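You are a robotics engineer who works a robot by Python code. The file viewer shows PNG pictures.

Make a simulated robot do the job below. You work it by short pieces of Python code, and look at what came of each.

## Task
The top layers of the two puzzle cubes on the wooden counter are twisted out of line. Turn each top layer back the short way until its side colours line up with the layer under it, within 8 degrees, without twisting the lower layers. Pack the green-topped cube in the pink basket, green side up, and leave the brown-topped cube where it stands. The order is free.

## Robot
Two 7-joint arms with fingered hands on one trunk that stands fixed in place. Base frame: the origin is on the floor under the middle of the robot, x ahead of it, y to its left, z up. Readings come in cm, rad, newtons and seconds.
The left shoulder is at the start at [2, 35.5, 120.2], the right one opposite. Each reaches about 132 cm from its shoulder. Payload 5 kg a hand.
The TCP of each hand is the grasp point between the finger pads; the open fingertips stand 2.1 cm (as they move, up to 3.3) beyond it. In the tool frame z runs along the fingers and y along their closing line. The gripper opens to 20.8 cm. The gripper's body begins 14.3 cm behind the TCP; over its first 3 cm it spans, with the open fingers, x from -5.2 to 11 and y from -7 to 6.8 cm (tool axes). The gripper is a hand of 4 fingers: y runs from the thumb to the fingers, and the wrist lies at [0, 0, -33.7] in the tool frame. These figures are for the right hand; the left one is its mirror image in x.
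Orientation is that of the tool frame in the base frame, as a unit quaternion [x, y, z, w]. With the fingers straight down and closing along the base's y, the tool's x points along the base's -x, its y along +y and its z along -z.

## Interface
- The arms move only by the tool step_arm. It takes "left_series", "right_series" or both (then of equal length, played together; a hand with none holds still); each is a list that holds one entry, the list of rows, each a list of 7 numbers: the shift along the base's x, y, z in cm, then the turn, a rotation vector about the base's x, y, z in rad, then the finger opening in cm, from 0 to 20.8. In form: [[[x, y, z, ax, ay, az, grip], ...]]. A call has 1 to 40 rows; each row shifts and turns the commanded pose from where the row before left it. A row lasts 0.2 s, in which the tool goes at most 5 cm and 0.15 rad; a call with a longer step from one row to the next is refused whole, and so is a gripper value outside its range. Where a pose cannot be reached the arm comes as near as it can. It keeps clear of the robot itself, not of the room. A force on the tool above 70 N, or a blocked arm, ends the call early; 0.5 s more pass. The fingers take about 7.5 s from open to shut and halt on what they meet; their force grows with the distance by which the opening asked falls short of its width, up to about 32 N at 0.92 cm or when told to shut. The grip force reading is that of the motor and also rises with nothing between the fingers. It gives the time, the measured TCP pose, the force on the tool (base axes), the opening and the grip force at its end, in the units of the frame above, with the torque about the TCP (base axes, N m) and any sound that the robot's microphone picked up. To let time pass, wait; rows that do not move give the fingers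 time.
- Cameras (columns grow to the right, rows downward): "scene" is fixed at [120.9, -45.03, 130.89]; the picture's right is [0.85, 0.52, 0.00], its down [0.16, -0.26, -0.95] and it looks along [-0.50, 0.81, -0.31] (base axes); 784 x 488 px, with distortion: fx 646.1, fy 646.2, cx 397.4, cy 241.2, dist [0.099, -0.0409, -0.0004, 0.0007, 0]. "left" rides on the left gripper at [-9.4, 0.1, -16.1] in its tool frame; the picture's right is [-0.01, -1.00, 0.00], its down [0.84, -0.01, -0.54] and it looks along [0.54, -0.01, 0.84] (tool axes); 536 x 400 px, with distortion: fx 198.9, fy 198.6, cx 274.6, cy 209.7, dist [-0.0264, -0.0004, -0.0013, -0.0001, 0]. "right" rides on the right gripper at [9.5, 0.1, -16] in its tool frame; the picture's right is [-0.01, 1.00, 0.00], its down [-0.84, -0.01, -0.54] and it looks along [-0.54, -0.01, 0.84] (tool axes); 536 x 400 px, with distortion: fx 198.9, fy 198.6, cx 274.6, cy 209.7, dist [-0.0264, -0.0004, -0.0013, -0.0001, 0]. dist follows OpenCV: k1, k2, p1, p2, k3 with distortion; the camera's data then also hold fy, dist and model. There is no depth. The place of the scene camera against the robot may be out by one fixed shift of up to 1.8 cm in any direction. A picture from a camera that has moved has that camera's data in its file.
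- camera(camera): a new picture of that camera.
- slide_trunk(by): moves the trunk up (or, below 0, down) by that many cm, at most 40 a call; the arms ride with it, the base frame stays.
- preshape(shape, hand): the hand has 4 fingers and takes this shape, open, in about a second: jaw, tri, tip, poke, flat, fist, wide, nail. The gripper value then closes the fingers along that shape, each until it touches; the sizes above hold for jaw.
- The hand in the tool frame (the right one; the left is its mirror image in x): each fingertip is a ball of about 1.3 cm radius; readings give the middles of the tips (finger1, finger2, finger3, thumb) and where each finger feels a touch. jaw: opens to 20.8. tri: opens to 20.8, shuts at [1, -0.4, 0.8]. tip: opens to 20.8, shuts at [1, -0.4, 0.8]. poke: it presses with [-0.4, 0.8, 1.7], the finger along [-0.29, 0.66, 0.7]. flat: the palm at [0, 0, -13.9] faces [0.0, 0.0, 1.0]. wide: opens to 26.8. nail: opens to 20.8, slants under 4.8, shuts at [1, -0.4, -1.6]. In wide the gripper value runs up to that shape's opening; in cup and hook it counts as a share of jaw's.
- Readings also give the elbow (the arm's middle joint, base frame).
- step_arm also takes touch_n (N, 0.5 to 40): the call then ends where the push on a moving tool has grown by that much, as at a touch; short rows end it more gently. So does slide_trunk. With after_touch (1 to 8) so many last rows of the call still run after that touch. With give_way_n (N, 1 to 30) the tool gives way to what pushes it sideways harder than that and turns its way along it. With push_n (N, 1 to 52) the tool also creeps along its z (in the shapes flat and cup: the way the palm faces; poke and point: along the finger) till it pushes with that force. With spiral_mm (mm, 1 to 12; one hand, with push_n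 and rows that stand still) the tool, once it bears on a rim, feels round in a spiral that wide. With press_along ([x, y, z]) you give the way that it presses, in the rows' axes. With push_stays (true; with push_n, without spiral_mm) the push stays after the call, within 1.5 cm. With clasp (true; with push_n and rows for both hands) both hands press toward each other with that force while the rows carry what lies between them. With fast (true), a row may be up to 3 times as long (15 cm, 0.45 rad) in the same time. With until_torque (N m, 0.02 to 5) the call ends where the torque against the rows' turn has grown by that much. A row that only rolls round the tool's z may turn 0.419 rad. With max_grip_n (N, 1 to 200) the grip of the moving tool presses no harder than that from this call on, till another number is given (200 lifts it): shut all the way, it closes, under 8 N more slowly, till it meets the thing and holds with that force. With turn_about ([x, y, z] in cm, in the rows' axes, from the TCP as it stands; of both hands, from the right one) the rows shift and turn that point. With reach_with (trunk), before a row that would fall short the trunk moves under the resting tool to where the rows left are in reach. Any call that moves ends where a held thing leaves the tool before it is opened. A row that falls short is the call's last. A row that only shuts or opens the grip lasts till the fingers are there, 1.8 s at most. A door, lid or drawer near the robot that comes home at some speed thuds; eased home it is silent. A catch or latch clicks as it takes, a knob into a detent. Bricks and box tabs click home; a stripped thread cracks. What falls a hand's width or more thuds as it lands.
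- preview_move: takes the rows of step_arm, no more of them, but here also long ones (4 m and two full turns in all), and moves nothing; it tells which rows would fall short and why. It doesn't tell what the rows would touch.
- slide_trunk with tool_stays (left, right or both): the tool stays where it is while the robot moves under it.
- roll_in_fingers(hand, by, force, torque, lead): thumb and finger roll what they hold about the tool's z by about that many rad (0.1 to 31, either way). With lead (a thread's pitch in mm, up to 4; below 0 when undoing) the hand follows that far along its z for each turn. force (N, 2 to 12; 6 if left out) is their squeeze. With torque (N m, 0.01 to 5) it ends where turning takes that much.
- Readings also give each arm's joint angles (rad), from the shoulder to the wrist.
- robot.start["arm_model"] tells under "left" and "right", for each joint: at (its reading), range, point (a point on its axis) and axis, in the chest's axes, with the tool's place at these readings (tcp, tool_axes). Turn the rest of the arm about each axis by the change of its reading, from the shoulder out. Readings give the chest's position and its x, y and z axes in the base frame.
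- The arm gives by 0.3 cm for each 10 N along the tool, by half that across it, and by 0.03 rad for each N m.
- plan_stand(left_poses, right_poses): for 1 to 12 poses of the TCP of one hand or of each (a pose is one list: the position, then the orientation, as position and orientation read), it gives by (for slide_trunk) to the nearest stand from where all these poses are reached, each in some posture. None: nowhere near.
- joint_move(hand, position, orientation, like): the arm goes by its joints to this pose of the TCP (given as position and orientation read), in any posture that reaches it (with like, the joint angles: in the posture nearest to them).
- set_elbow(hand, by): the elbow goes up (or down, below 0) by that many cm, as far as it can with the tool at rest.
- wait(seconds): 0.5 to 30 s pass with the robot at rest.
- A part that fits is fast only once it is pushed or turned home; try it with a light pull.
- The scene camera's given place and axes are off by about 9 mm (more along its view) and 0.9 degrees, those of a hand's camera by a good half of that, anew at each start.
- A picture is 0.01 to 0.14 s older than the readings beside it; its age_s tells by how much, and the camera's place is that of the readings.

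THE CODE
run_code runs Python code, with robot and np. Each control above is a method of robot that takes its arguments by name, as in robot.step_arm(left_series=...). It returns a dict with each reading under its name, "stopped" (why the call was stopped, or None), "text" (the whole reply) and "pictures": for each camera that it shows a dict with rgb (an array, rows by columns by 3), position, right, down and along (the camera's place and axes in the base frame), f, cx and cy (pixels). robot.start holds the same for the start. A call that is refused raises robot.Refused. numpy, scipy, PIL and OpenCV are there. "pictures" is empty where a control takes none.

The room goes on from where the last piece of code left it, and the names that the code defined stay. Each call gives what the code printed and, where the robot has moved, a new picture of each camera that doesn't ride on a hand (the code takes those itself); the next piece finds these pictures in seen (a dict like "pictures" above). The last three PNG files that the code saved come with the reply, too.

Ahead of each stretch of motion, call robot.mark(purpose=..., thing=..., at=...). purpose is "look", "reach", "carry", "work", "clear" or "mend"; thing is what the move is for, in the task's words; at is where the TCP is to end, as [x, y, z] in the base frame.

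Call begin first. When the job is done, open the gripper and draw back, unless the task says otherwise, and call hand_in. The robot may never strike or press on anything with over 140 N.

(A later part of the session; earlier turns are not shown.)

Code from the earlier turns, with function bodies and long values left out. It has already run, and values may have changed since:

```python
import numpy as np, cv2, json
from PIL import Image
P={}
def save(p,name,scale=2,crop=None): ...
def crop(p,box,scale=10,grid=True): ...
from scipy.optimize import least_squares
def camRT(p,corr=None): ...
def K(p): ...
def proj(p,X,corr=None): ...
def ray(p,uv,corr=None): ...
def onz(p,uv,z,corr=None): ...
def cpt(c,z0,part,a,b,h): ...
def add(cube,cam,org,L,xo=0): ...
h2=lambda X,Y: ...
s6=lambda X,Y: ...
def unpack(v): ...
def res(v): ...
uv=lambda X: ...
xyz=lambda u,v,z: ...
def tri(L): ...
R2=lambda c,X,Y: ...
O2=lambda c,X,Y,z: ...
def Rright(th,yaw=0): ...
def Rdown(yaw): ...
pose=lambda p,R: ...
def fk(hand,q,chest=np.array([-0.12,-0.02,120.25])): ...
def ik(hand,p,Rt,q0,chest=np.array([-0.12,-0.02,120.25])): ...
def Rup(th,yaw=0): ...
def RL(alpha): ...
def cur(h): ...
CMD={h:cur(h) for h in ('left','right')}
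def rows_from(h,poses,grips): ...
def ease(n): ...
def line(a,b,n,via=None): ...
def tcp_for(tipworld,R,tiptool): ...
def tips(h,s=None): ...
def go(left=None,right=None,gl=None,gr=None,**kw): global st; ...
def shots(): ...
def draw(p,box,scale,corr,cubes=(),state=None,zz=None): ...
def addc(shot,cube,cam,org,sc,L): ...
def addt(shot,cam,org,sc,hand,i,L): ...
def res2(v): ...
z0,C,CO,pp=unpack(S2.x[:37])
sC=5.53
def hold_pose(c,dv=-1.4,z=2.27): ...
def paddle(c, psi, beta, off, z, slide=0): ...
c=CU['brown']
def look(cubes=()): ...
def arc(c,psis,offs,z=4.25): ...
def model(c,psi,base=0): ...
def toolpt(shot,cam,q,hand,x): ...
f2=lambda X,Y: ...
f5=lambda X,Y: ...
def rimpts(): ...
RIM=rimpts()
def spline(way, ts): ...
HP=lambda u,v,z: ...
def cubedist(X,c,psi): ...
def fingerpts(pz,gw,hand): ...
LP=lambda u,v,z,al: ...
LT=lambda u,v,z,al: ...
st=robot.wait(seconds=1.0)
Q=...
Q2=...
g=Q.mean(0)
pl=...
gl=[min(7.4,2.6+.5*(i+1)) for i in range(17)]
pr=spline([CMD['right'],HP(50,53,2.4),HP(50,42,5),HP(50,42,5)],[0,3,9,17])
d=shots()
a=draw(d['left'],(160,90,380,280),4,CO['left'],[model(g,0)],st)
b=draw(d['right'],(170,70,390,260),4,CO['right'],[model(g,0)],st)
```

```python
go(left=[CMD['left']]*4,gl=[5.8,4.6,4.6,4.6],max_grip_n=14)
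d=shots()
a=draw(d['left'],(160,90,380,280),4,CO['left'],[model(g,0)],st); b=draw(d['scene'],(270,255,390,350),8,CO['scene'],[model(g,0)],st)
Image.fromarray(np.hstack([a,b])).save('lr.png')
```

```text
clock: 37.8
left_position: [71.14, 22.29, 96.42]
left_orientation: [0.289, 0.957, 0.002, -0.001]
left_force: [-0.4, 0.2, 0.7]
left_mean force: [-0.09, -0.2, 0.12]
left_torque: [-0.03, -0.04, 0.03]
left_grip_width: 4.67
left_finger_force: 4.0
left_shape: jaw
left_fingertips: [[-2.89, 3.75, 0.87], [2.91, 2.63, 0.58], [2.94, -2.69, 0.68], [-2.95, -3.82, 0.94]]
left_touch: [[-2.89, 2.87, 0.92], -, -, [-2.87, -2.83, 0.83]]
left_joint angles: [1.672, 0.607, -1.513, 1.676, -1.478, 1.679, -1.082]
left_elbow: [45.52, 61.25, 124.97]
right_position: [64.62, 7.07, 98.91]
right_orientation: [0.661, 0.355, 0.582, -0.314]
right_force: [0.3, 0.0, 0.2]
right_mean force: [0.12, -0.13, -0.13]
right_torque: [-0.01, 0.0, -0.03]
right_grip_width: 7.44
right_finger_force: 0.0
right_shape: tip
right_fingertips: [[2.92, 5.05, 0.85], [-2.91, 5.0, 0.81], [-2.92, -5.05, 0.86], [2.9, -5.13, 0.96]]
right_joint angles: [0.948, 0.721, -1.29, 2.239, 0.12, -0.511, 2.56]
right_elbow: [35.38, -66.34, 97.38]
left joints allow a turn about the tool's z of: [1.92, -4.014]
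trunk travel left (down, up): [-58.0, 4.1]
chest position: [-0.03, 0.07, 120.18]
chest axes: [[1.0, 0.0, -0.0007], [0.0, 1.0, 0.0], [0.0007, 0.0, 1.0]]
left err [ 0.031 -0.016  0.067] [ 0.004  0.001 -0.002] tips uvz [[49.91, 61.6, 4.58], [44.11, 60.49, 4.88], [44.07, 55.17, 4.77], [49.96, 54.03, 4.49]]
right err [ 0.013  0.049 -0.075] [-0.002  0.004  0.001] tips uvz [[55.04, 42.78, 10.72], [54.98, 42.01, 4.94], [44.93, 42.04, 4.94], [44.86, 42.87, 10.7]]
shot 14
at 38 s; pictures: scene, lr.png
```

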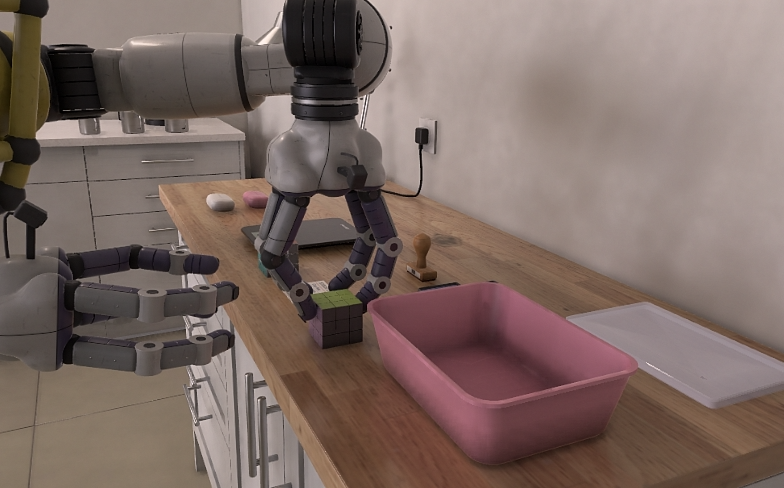

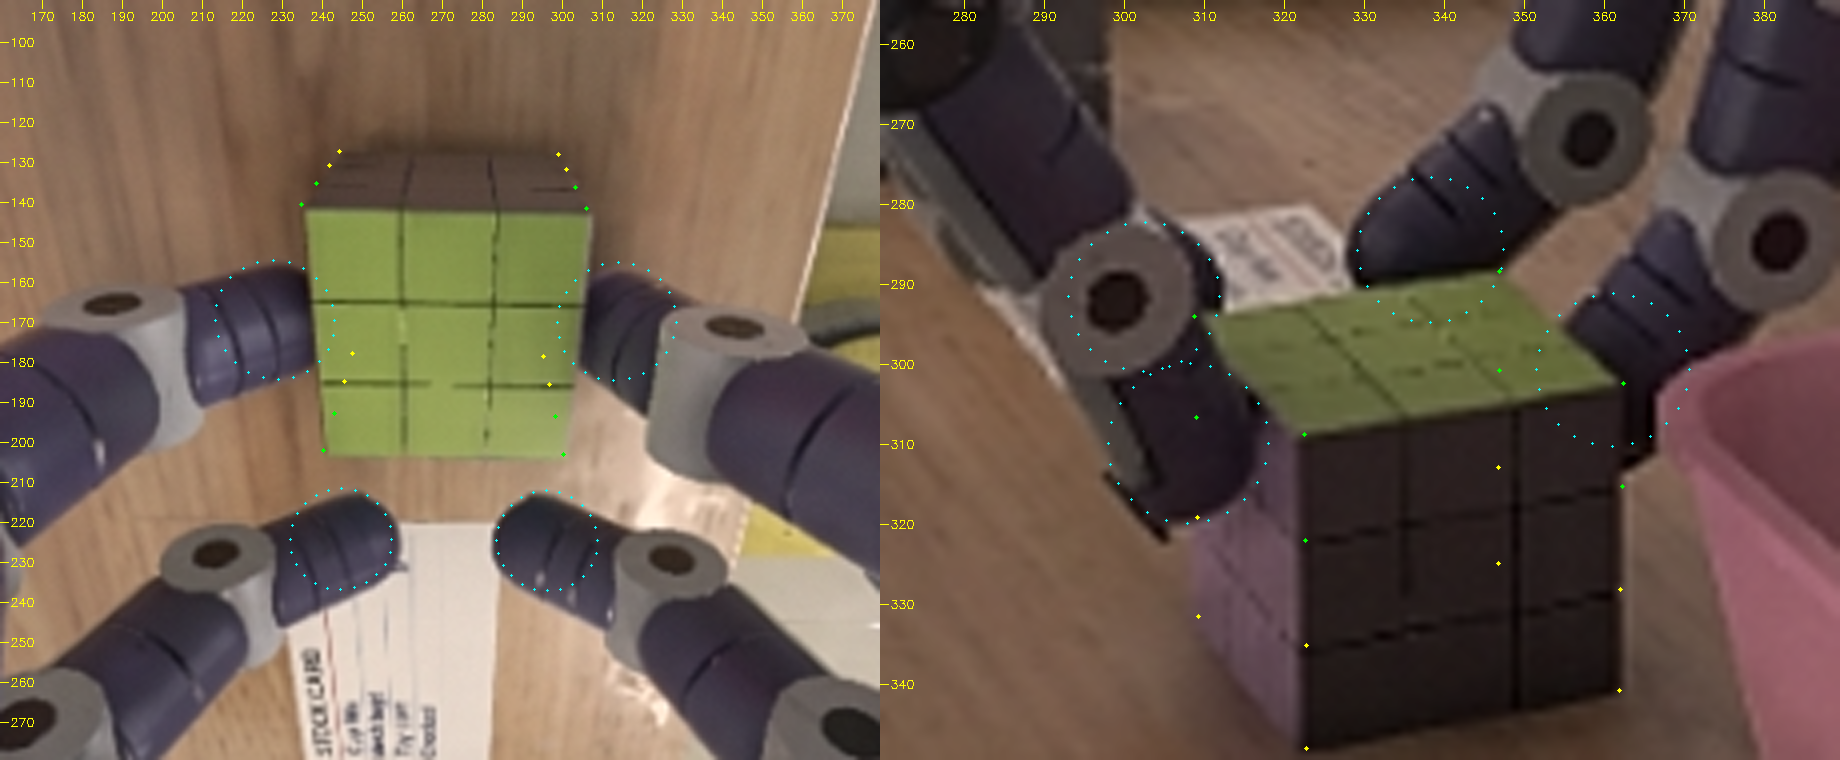

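```python
bu,bv=68.2,68.15
pl=spline([CMD['left'],LP(g[0],g[1],5.1,90),LP(g[0]+.3,g[1]+.6,10.5,90),LP(52.5,60.5,14.2,90),LP(59,64.5,15,90),LP(66,67.6,14,90),LP(bu,bv,11,90),LP(bu,bv,8.0,90)],[0,3,7,10,14,18,21,24])
robot.mark(purpose='carry',thing='green-topped cube',at=[float(a) for a in LP(bu,bv,4.8,90)[0]])
go(left=pl,gl=4.2)
d=shots()
def rimview(cam,sc=2):
    im=crop(d[cam],(0,0,d[cam]['rgb'].shape[1],d[cam]['rgb'].shape[0]),sc,False)
    for q in proj(d[cam],RIM,CO[cam]):
        if np.abs(q).max()<900: cv2.circle(im,(int((q[0]+.5)*sc),int((q[1]+.5)*sc)),1,(0,255,0),-1)
    return im
Image.fromarray(rimview('left')).save('l.png'); Image.fromarray(rimview('scene')).save('s.png')
```

```text
clock: 43.4
left_position: [91.93, 20.71, 99.69]
left_orientation: [0.289, 0.957, 0.001, 0.001]
left_force: [-0.8, -0.2, -1.2]
left_torque: [0.04, -0.02, -0.02]
left_grip_width: 4.5
left_finger_force: 10.1
left_shape: jaw
left_fingertips: [[-2.89, 3.75, 0.87], [2.89, 2.26, 0.49], [2.94, -2.24, 0.54], [-2.93, -3.75, 0.92]]
left_touch: [[-2.84, 2.88, 0.9], -, -, [-2.95, -2.76, 0.87]]
left_joint angles: [1.702, 0.253, -1.529, 0.864, -1.524, 1.709, -1.539]
left_elbow: [51.94, 44.6, 126.84]
right_position: [64.63, 7.07, 98.91]
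right_orientation: [0.661, 0.355, 0.582, -0.314]
right_force: [0.1, 0.2, 0.0]
right_torque: [0.01, -0.02, -0.01]
right_grip_width: 7.44
right_finger_force: 0.0
right_shape: tip
right_fingertips: [[2.92, 5.05, 0.85], [-2.91, 5.0, 0.81], [-2.92, -5.05, 0.86], [2.9, -5.13, 0.96]]
right_joint angles: [0.949, 0.721, -1.288, 2.239, 0.124, -0.513, 2.56]
right_elbow: [35.62, -66.53, 97.05]
left joints allow a turn about the tool's z of: [1.396, -4.538]
trunk travel left (down, up): [-58.0, 4.1]
chest position: [0.01, -0.05, 120.03]
chest axes: [[1.0, 0.0, -0.0007], [0.0, 1.0, 0.0002], [0.0007, -0.0002, 1.0]]
left err [-0.121 -0.089 -0.113] [ 0.001 -0.002 -0.002] tips uvz [[68.13, 71.76, 7.86], [62.34, 70.28, 8.23], [62.29, 65.78, 8.17], [68.15, 64.26, 7.79]]
right err [ 0.023  0.049 -0.075] [-0.002  0.004  0.001] tips uvz [[55.05, 42.78, 10.72], [54.99, 42.01, 4.94], [44.94, 42.05, 4.94], [44.87, 42.88, 10.7]]
shot 15
at 43 s; pictures: scene, l.png, s.png
```

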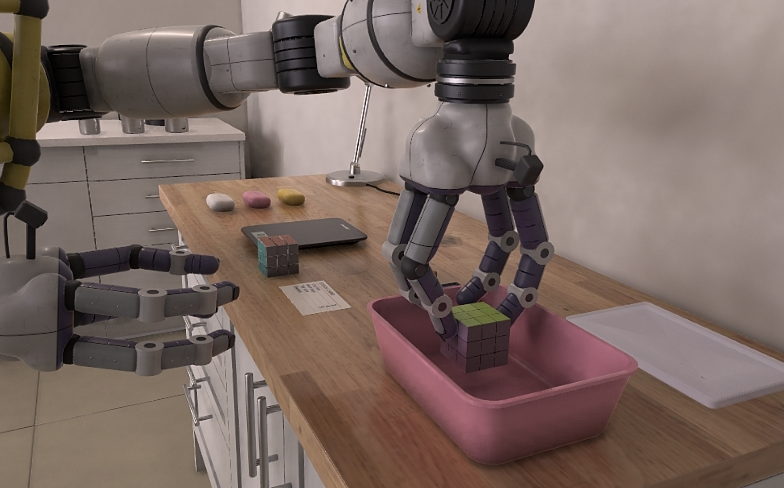

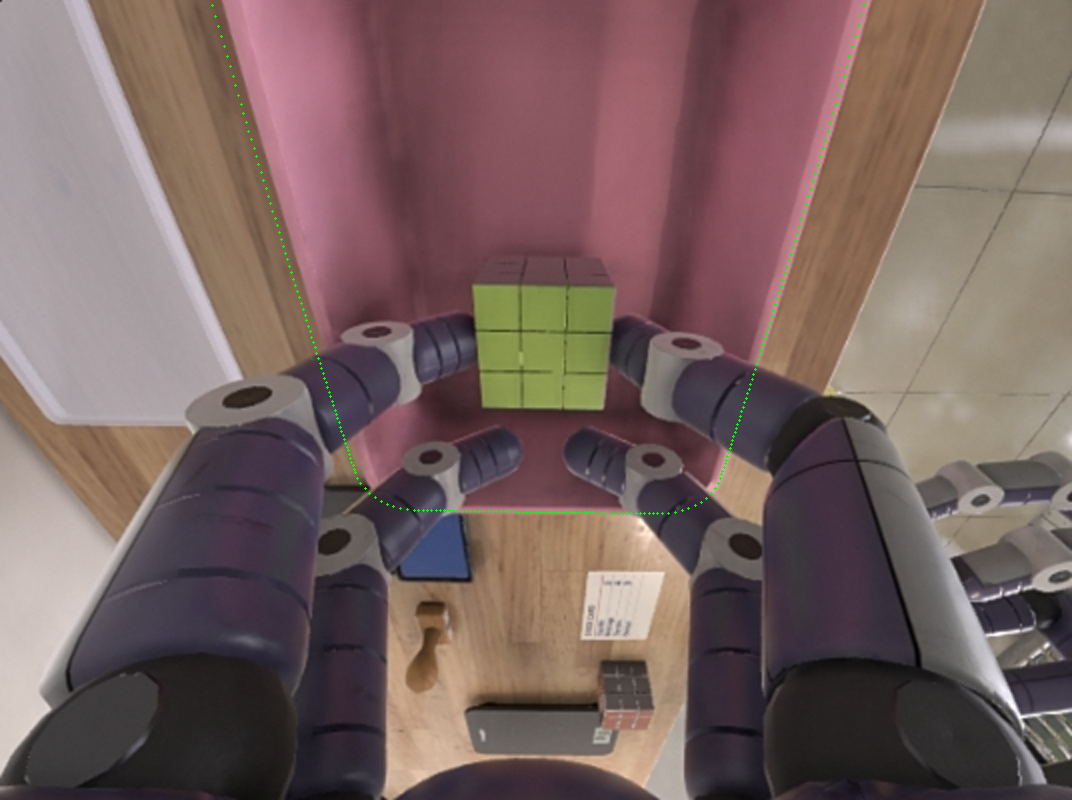

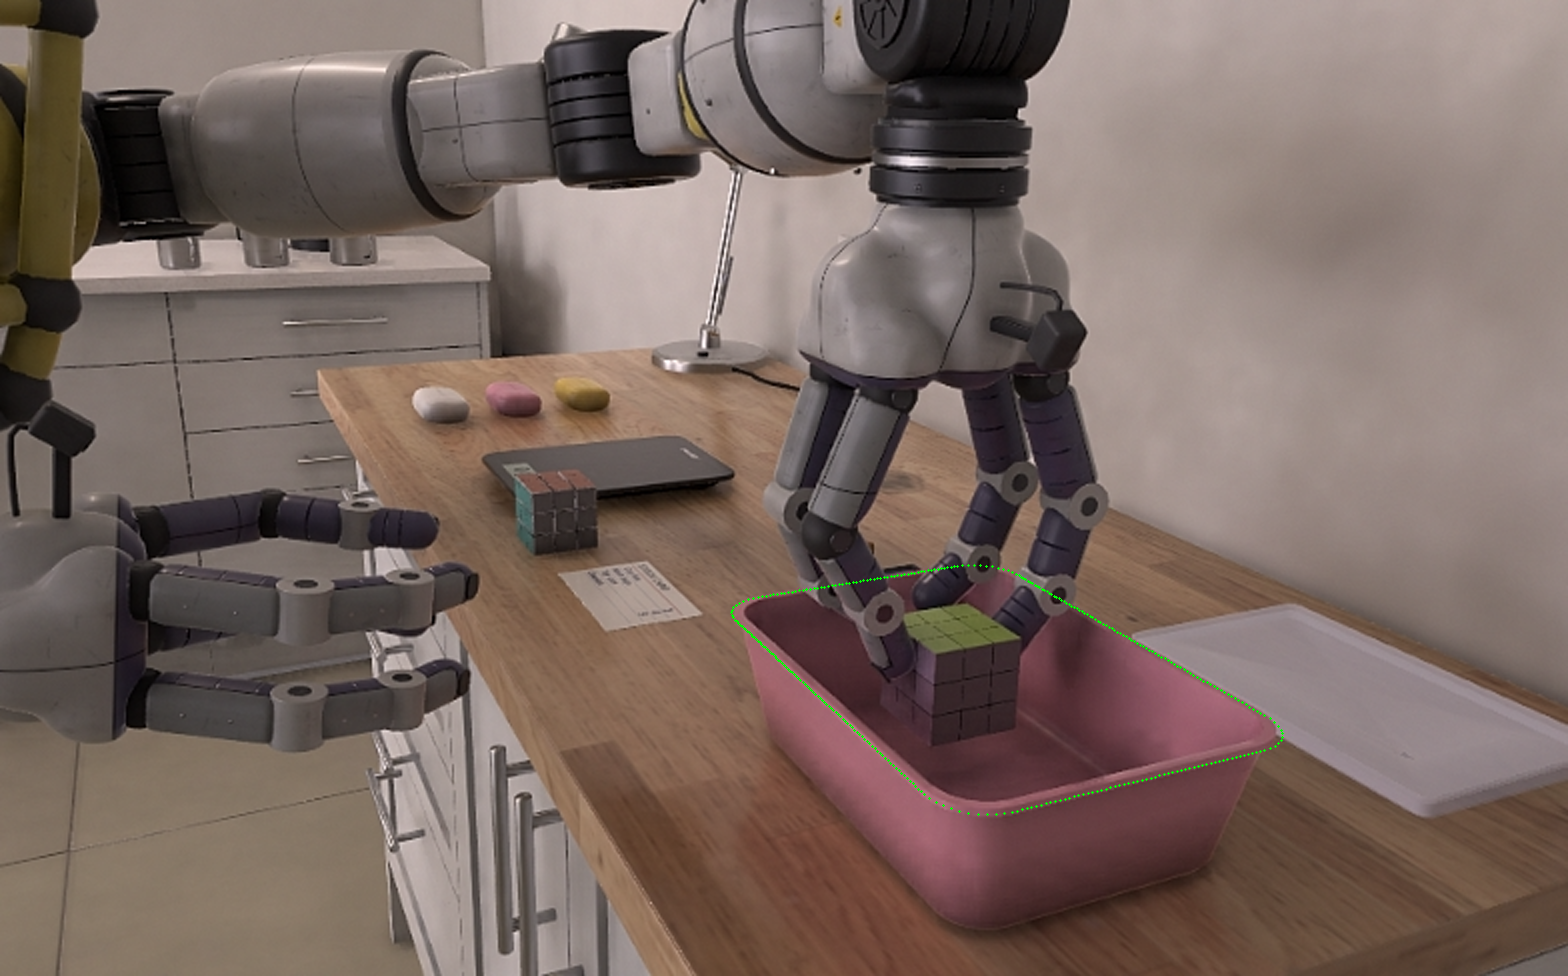

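```python
zs=[7.5,7.0,6.5,6.0,5.65,5.35,5.1,4.9,4.7,4.5,4.35]
go(left=[LP(bu,bv+.08,z,90) for z in zs],touch_n=2.5)
d=shots()
a=draw(d['left'],(160,90,380,280),4,CO['left'],[model([bu,bv],0)],st); b=draw(d['scene'],(420,295,540,390),8,CO['scene'],[model([bu,bv],0)],st)
Image.fromarray(np.hstack([a,b])).save('lr.png')
```

```text
clock: 45.9
left_position: [92.22, 20.79, 96.83]
left_orientation: [0.289, 0.957, 0.0, 0.001]
left_force: [-0.8, 0.0, 0.8]
left_torque: [0.0, -0.01, 0.02]
left_grip_width: 4.46
left_finger_force: 10.6
left_shape: jaw
left_fingertips: [[-2.89, 3.75, 0.87], [2.89, 2.26, 0.49], [2.89, -2.15, 0.49], [-2.93, -3.75, 0.92]]
left_touch: [[-2.89, 2.73, 0.94], -, -, [-2.86, -2.79, 0.89]]
left_joint angles: [1.672, 0.262, -1.536, 0.881, -1.536, 1.677, -1.534]
left_elbow: [51.81, 45.08, 125.44]
right_position: [64.66, 7.07, 98.88]
right_orientation: [0.661, 0.355, 0.582, -0.314]
right_force: [0.6, 0.3, -0.3]
right_torque: [-0.01, -0.01, 0.01]
right_grip_width: 7.44
right_finger_force: 0.1
right_shape: tip
right_fingertips: [[2.92, 5.05, 0.85], [-2.91, 5.0, 0.81], [-2.92, -5.05, 0.86], [2.9, -5.13, 0.96]]
right_joint angles: [0.949, 0.721, -1.288, 2.239, 0.124, -0.513, 2.559]
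right_elbow: [35.73, -66.35, 97.11]
left joints allow a turn about the tool's z of: [1.396, -4.538]
trunk travel left (down, up): [-57.8, 4.3]
chest position: [0.02, -0.03, 120.03]
chest axes: [[1.0, 0.0, -0.0007], [0.0, 1.0, 0.0], [0.0007, 0.0, 1.0]]
stopped in row 10 (left hand): the force on the tool changed by as much as was asked; the commanded pose now lies on the row's line, as far along as the tool got
left err [0. 0. 0.] [0. 0. 0.] tips uvz [[68.32, 71.98, 4.99], [62.54, 70.5, 5.36], [62.53, 66.09, 5.36], [68.35, 64.48, 4.94]]
right err [ 0.053  0.049 -0.105] [-0.002  0.004  0.001] tips uvz [[55.07, 42.8, 10.69], [55.01, 42.03, 4.91], [44.96, 42.06, 4.91], [44.89, 42.89, 10.67]]
shot 16
at 46 s; pictures: scene, lr.png
```

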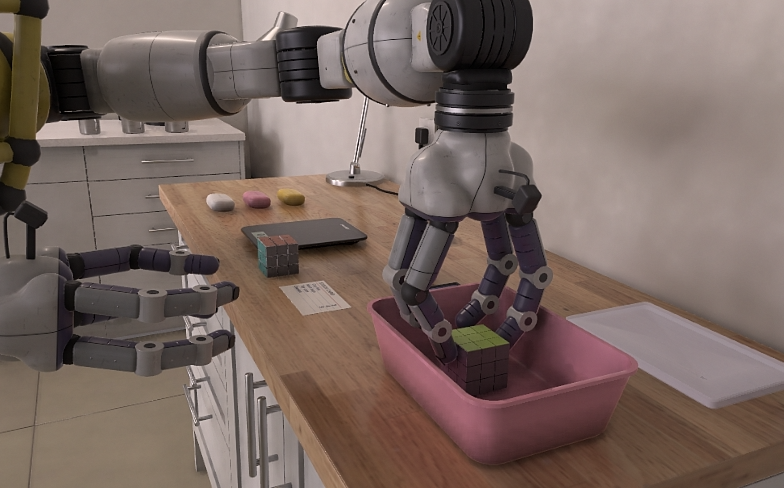

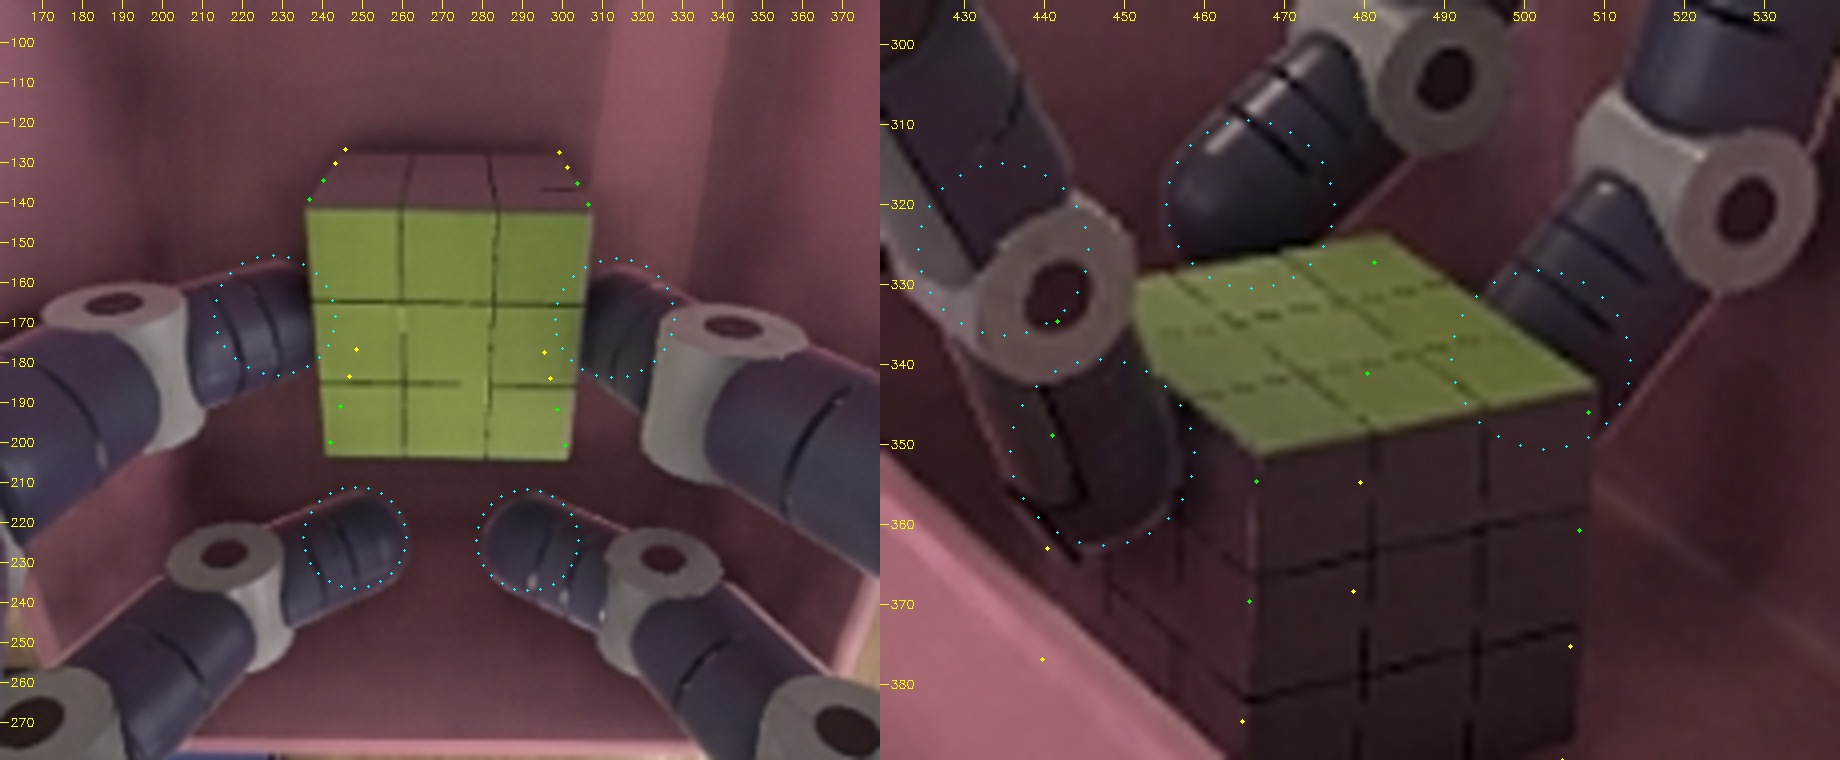

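```python
endp=LP(60,66,20,90)
robot.mark(purpose='clear',thing='green-topped cube',at=[float(a) for a in endp[0]])
go(left=[CMD['left']]*4,gl=6.6)
ft=np.array(st['left_fingertips'])
if not st.get('left_touch') and np.abs(ft[:,1]).min()>4.35:
    p0,R0=CMD['left']
    go(left=spline([CMD['left'],(p0+[0,0,3],R0),(p0+[0,0,7.5],R0),endp],[0,3,6,12]),gl=[6.6]*4+[7.0,7.5,8.0,8.5,9,9,9,9])
d=shots()
Image.fromarray(rimview('left')).save('l.png'); save(d['right'],'r.png',2)
a=crop(d['scene'],(240,220,320,295),10); b=crop(d['scene'],(435,312,515,387),10)
Image.fromarray(np.hstack([a,b])).save('s.png')
```

```text
clock: 47.5
left_position: [92.22, 20.79, 96.83]
left_orientation: [0.289, 0.957, 0.0, 0.001]
left_force: [0.8, 0.7, -0.3]
left_mean force: [-0.07, 0.13, 0.25]
left_torque: [-0.04, 0.01, -0.03]
left_grip_width: 6.66
left_finger_force: 0.0
left_shape: jaw
left_fingertips: [[-2.99, 4.76, 0.93], [2.86, 4.49, 0.83], [2.98, -4.51, 0.79], [-2.87, -4.6, 0.86]]
left_joint angles: [1.672, 0.262, -1.536, 0.881, -1.534, 1.677, -1.534]
left_elbow: [51.81, 45.08, 125.44]
right_position: [64.66, 7.07, 98.88]
right_orientation: [0.661, 0.355, 0.582, -0.314]
right_force: [0.4, -0.2, -0.8]
right_mean force: [-0.02, -0.12, 0.05]
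right_torque: [-0.01, 0.02, 0.0]
right_grip_width: 7.44
right_finger_force: 0.0
right_shape: tip
right_fingertips: [[2.92, 5.05, 0.85], [-2.91, 5.0, 0.81], [-2.92, -5.05, 0.86], [2.9, -5.13, 0.96]]
right_joint angles: [0.949, 0.721, -1.288, 2.239, 0.124, -0.511, 2.559]
right_elbow: [35.5, -66.57, 97.34]
left joints allow a turn about the tool's z of: [1.396, -4.538]
trunk travel left (down, up): [-57.8, 4.3]
chest position: [0.02, -0.03, 120.03]
chest axes: [[1.0, 0.0, -0.0007], [0.0, 1.0, 0.0], [0.0007, 0.0, 1.0]]
left err [0. 0. 0.] [0. 0. 0.] tips uvz [[68.43, 72.99, 4.94], [62.58, 72.73, 5.02], [62.44, 63.73, 5.06], [68.29, 63.63, 5.0]]
right err [ 0.053  0.049 -0.105] [-0.002  0.004  0.001] tips uvz [[55.07, 42.8, 10.69], [55.01, 42.03, 4.91], [44.96, 42.06, 4.91], [44.89, 42.89, 10.67]]
clock: 50.4
left_position: [83.91, 23.76, 111.64]
left_orientation: [0.289, 0.957, 0.001, 0.0]
left_force: [0.9, 0.7, 0.0]
left_torque: [-0.05, 0.14, 0.0]
left_grip_width: 8.95
left_finger_force: 0.0
left_shape: jaw
left_fingertips: [[-2.93, 5.68, 0.81], [2.91, 5.72, 0.85], [2.82, -5.62, 0.78], [-2.88, -5.67, 0.87]]
left_joint angles: [1.857, 0.408, -1.541, 1.141, -1.389, 1.81, -1.398]
left_elbow: [48.38, 52.4, 133.52]
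right_position: [64.64, 7.07, 98.91]
right_orientation: [0.661, 0.355, 0.581, -0.315]
right_force: [0.4, 0.4, -1.0]
right_torque: [0.01, -0.03, 0.0]
right_grip_width: 7.44
right_finger_force: 0.0
right_shape: tip
right_fingertips: [[2.92, 5.05, 0.85], [-2.91, 5.0, 0.81], [-2.92, -5.05, 0.86], [2.9, -5.13, 0.96]]
right_joint angles: [0.949, 0.721, -1.288, 2.239, 0.126, -0.511, 2.559]
right_elbow: [35.5, -66.57, 97.34]
left joints allow a turn about the tool's z of: [1.571, -4.712]
trunk travel left (down, up): [-57.8, 4.3]
chest position: [0.05, -0.02, 120.0]
chest axes: [[1.0, -0.0001, -0.001], [0.0001, 1.0, -0.0001], [0.001, 0.0001, 1.0]]
left err [-0.116  0.228 -0.163] [ 0.002 -0.001 -0.002] tips uvz [[59.8, 71.8, 19.87], [53.96, 71.85, 19.83], [54.03, 60.51, 19.88], [59.73, 60.45, 19.78]]
right err [ 0.033  0.049 -0.075] [-0.001  0.006  0.003] tips uvz [[55.06, 42.8, 10.71], [54.99, 42.02, 4.93], [44.94, 42.04, 4.95], [44.88, 42.88, 10.71]]
shot 17
at 50 s; pictures: scene, l.png, r.png, s.png
```

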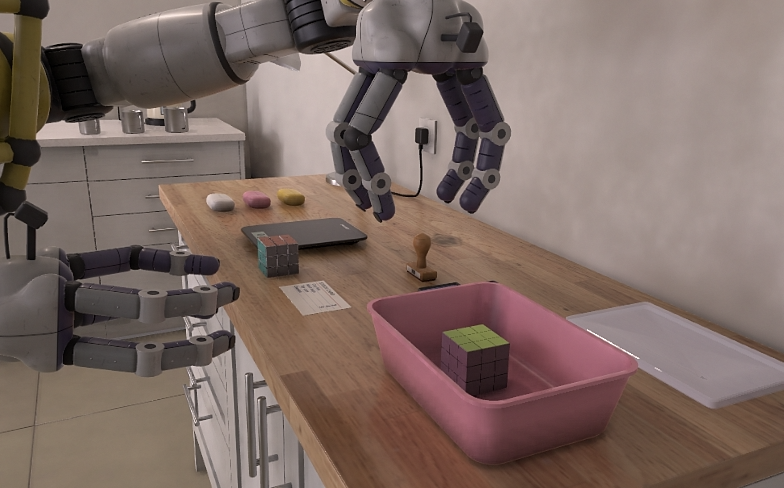

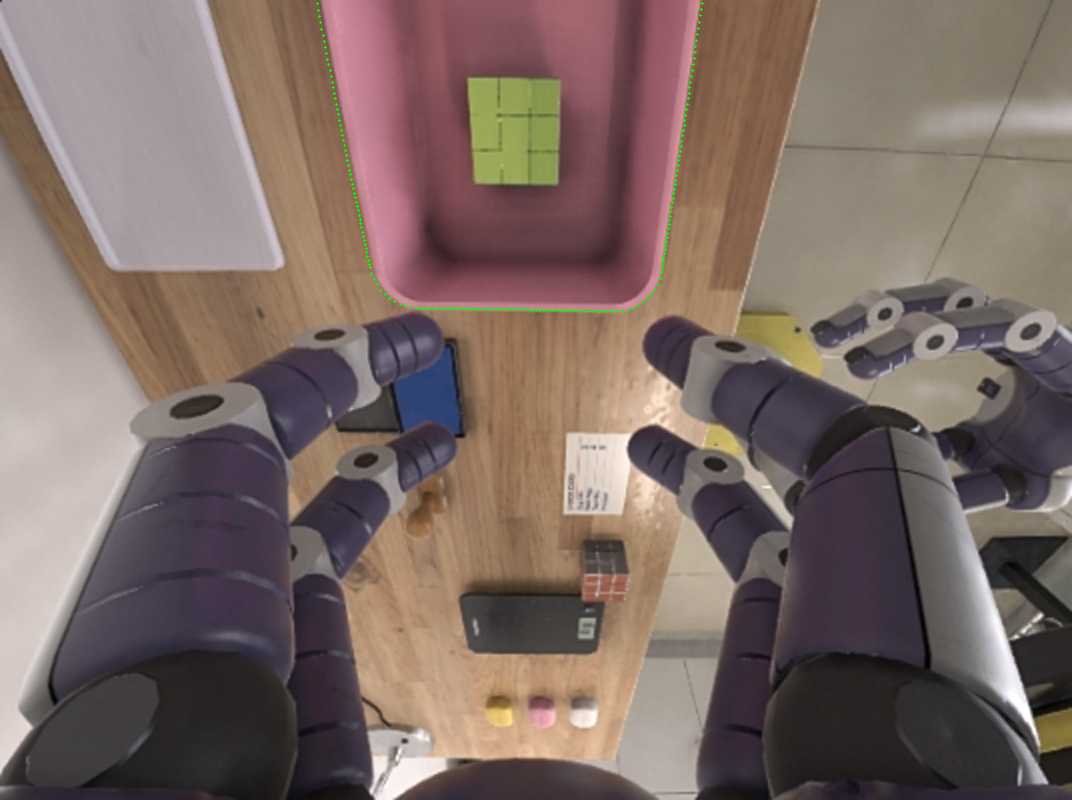

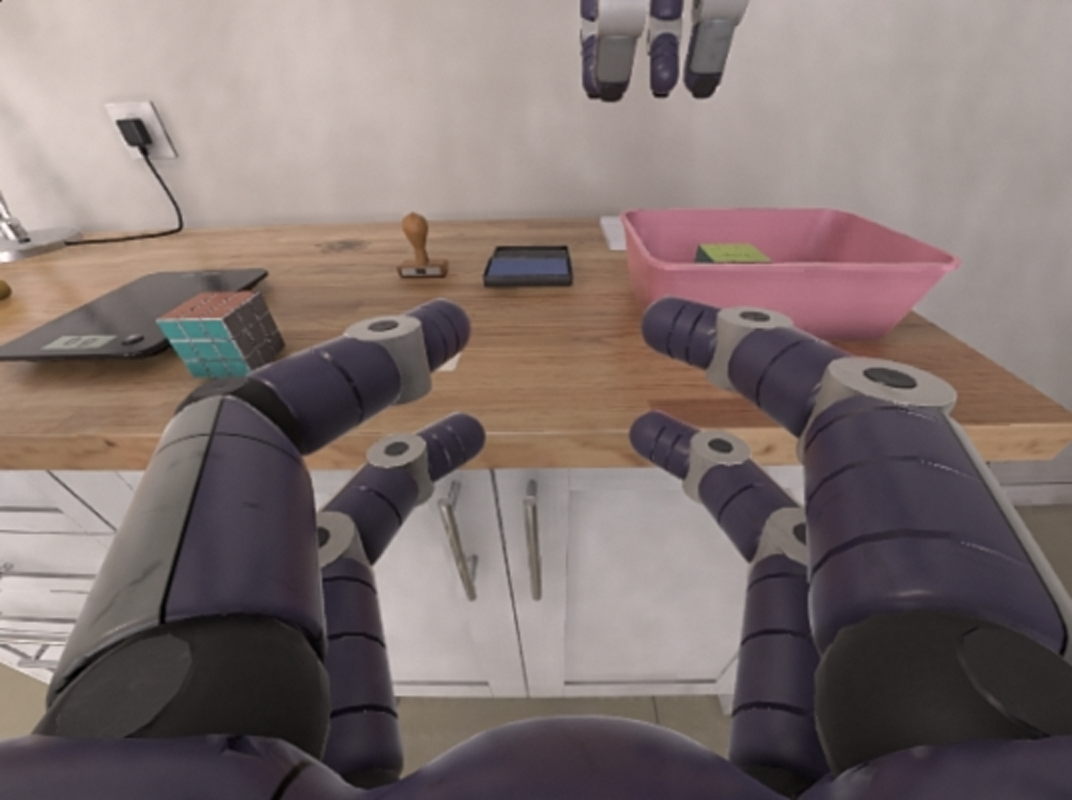

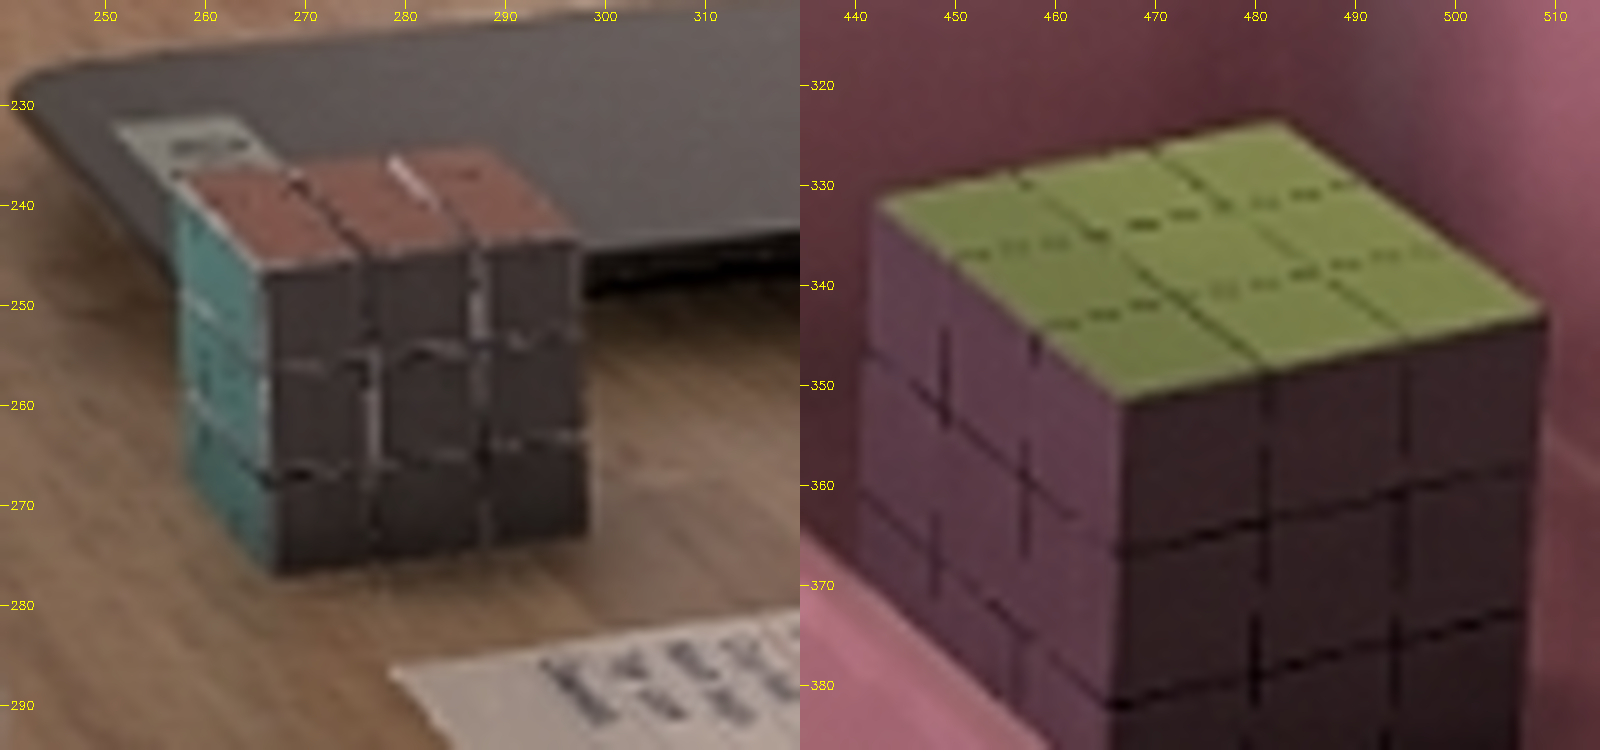

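```python
def fit(L,c0,zz):
    f=lambda v:np.concatenate([proj(d['scene'],cpt(model(v[:2],v[3],v[2]),zz,pt,a,b,h),CO['scene'])[0]-q for pt,a,b,h,q in L])
    s=least_squares(f,[*c0,0,0]); return s.x,np.abs(s.fun).max().round(2)
B=lambda X,Y:np.array([240+X/10-.5,220+Y/10-.5]); G=lambda X,Y:np.array([435+(X-800)/10-.5,312+Y/10-.5])
print('brown u,v,base,top',fit([('t',-1,-1,3,B(172,175)),('t',1,-1,3,B(264,268)),('t',1,1,3,B(580,238)),('t',-1,1,3,B(486,146)),('b',-1,-1,0,B(186,472)),('b',1,-1,0,B(272,580)),('b',1,1,0,B(590,535))],c,z0))
print('green u,v,base,top',fit([('t',-1,-1,3,G(873,202)),('t',1,-1,3,G(1122,404)),('t',1,1,3,G(1548,312)),('t',-1,1,3,G(1275,120)),('b',-1,-1,1,G(858,490)),('b',1,-1,1,G(1113,707)),('b',1,1,1,G(1528,608))],[bu,bv],z0+.42))
Image.fromarray(np.vstack([P['scene']['rgb'][150:],d['scene']['rgb'][150:],cv2.absdiff(P['scene']['rgb'],d['scene']['rgb'])[150:]])).save('s.png')
```

```text
brown u,v,base,top (array([21.078, 58.081,  0.333,  0.383]), np.float64(0.77))
green u,v,base,top (array([68.311, 68.138,  1.044,  0.027]), np.float64(0.88))
at 50 s; pictures: s.png
```

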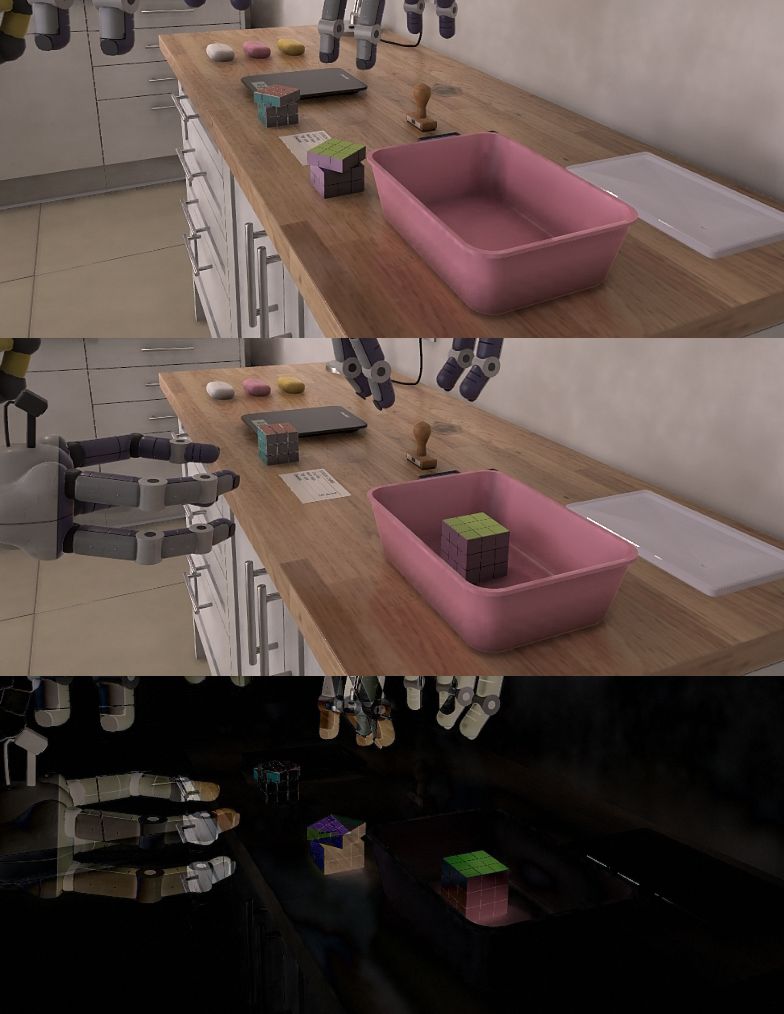

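Request:
hand_in()

```text
Handed in.
```

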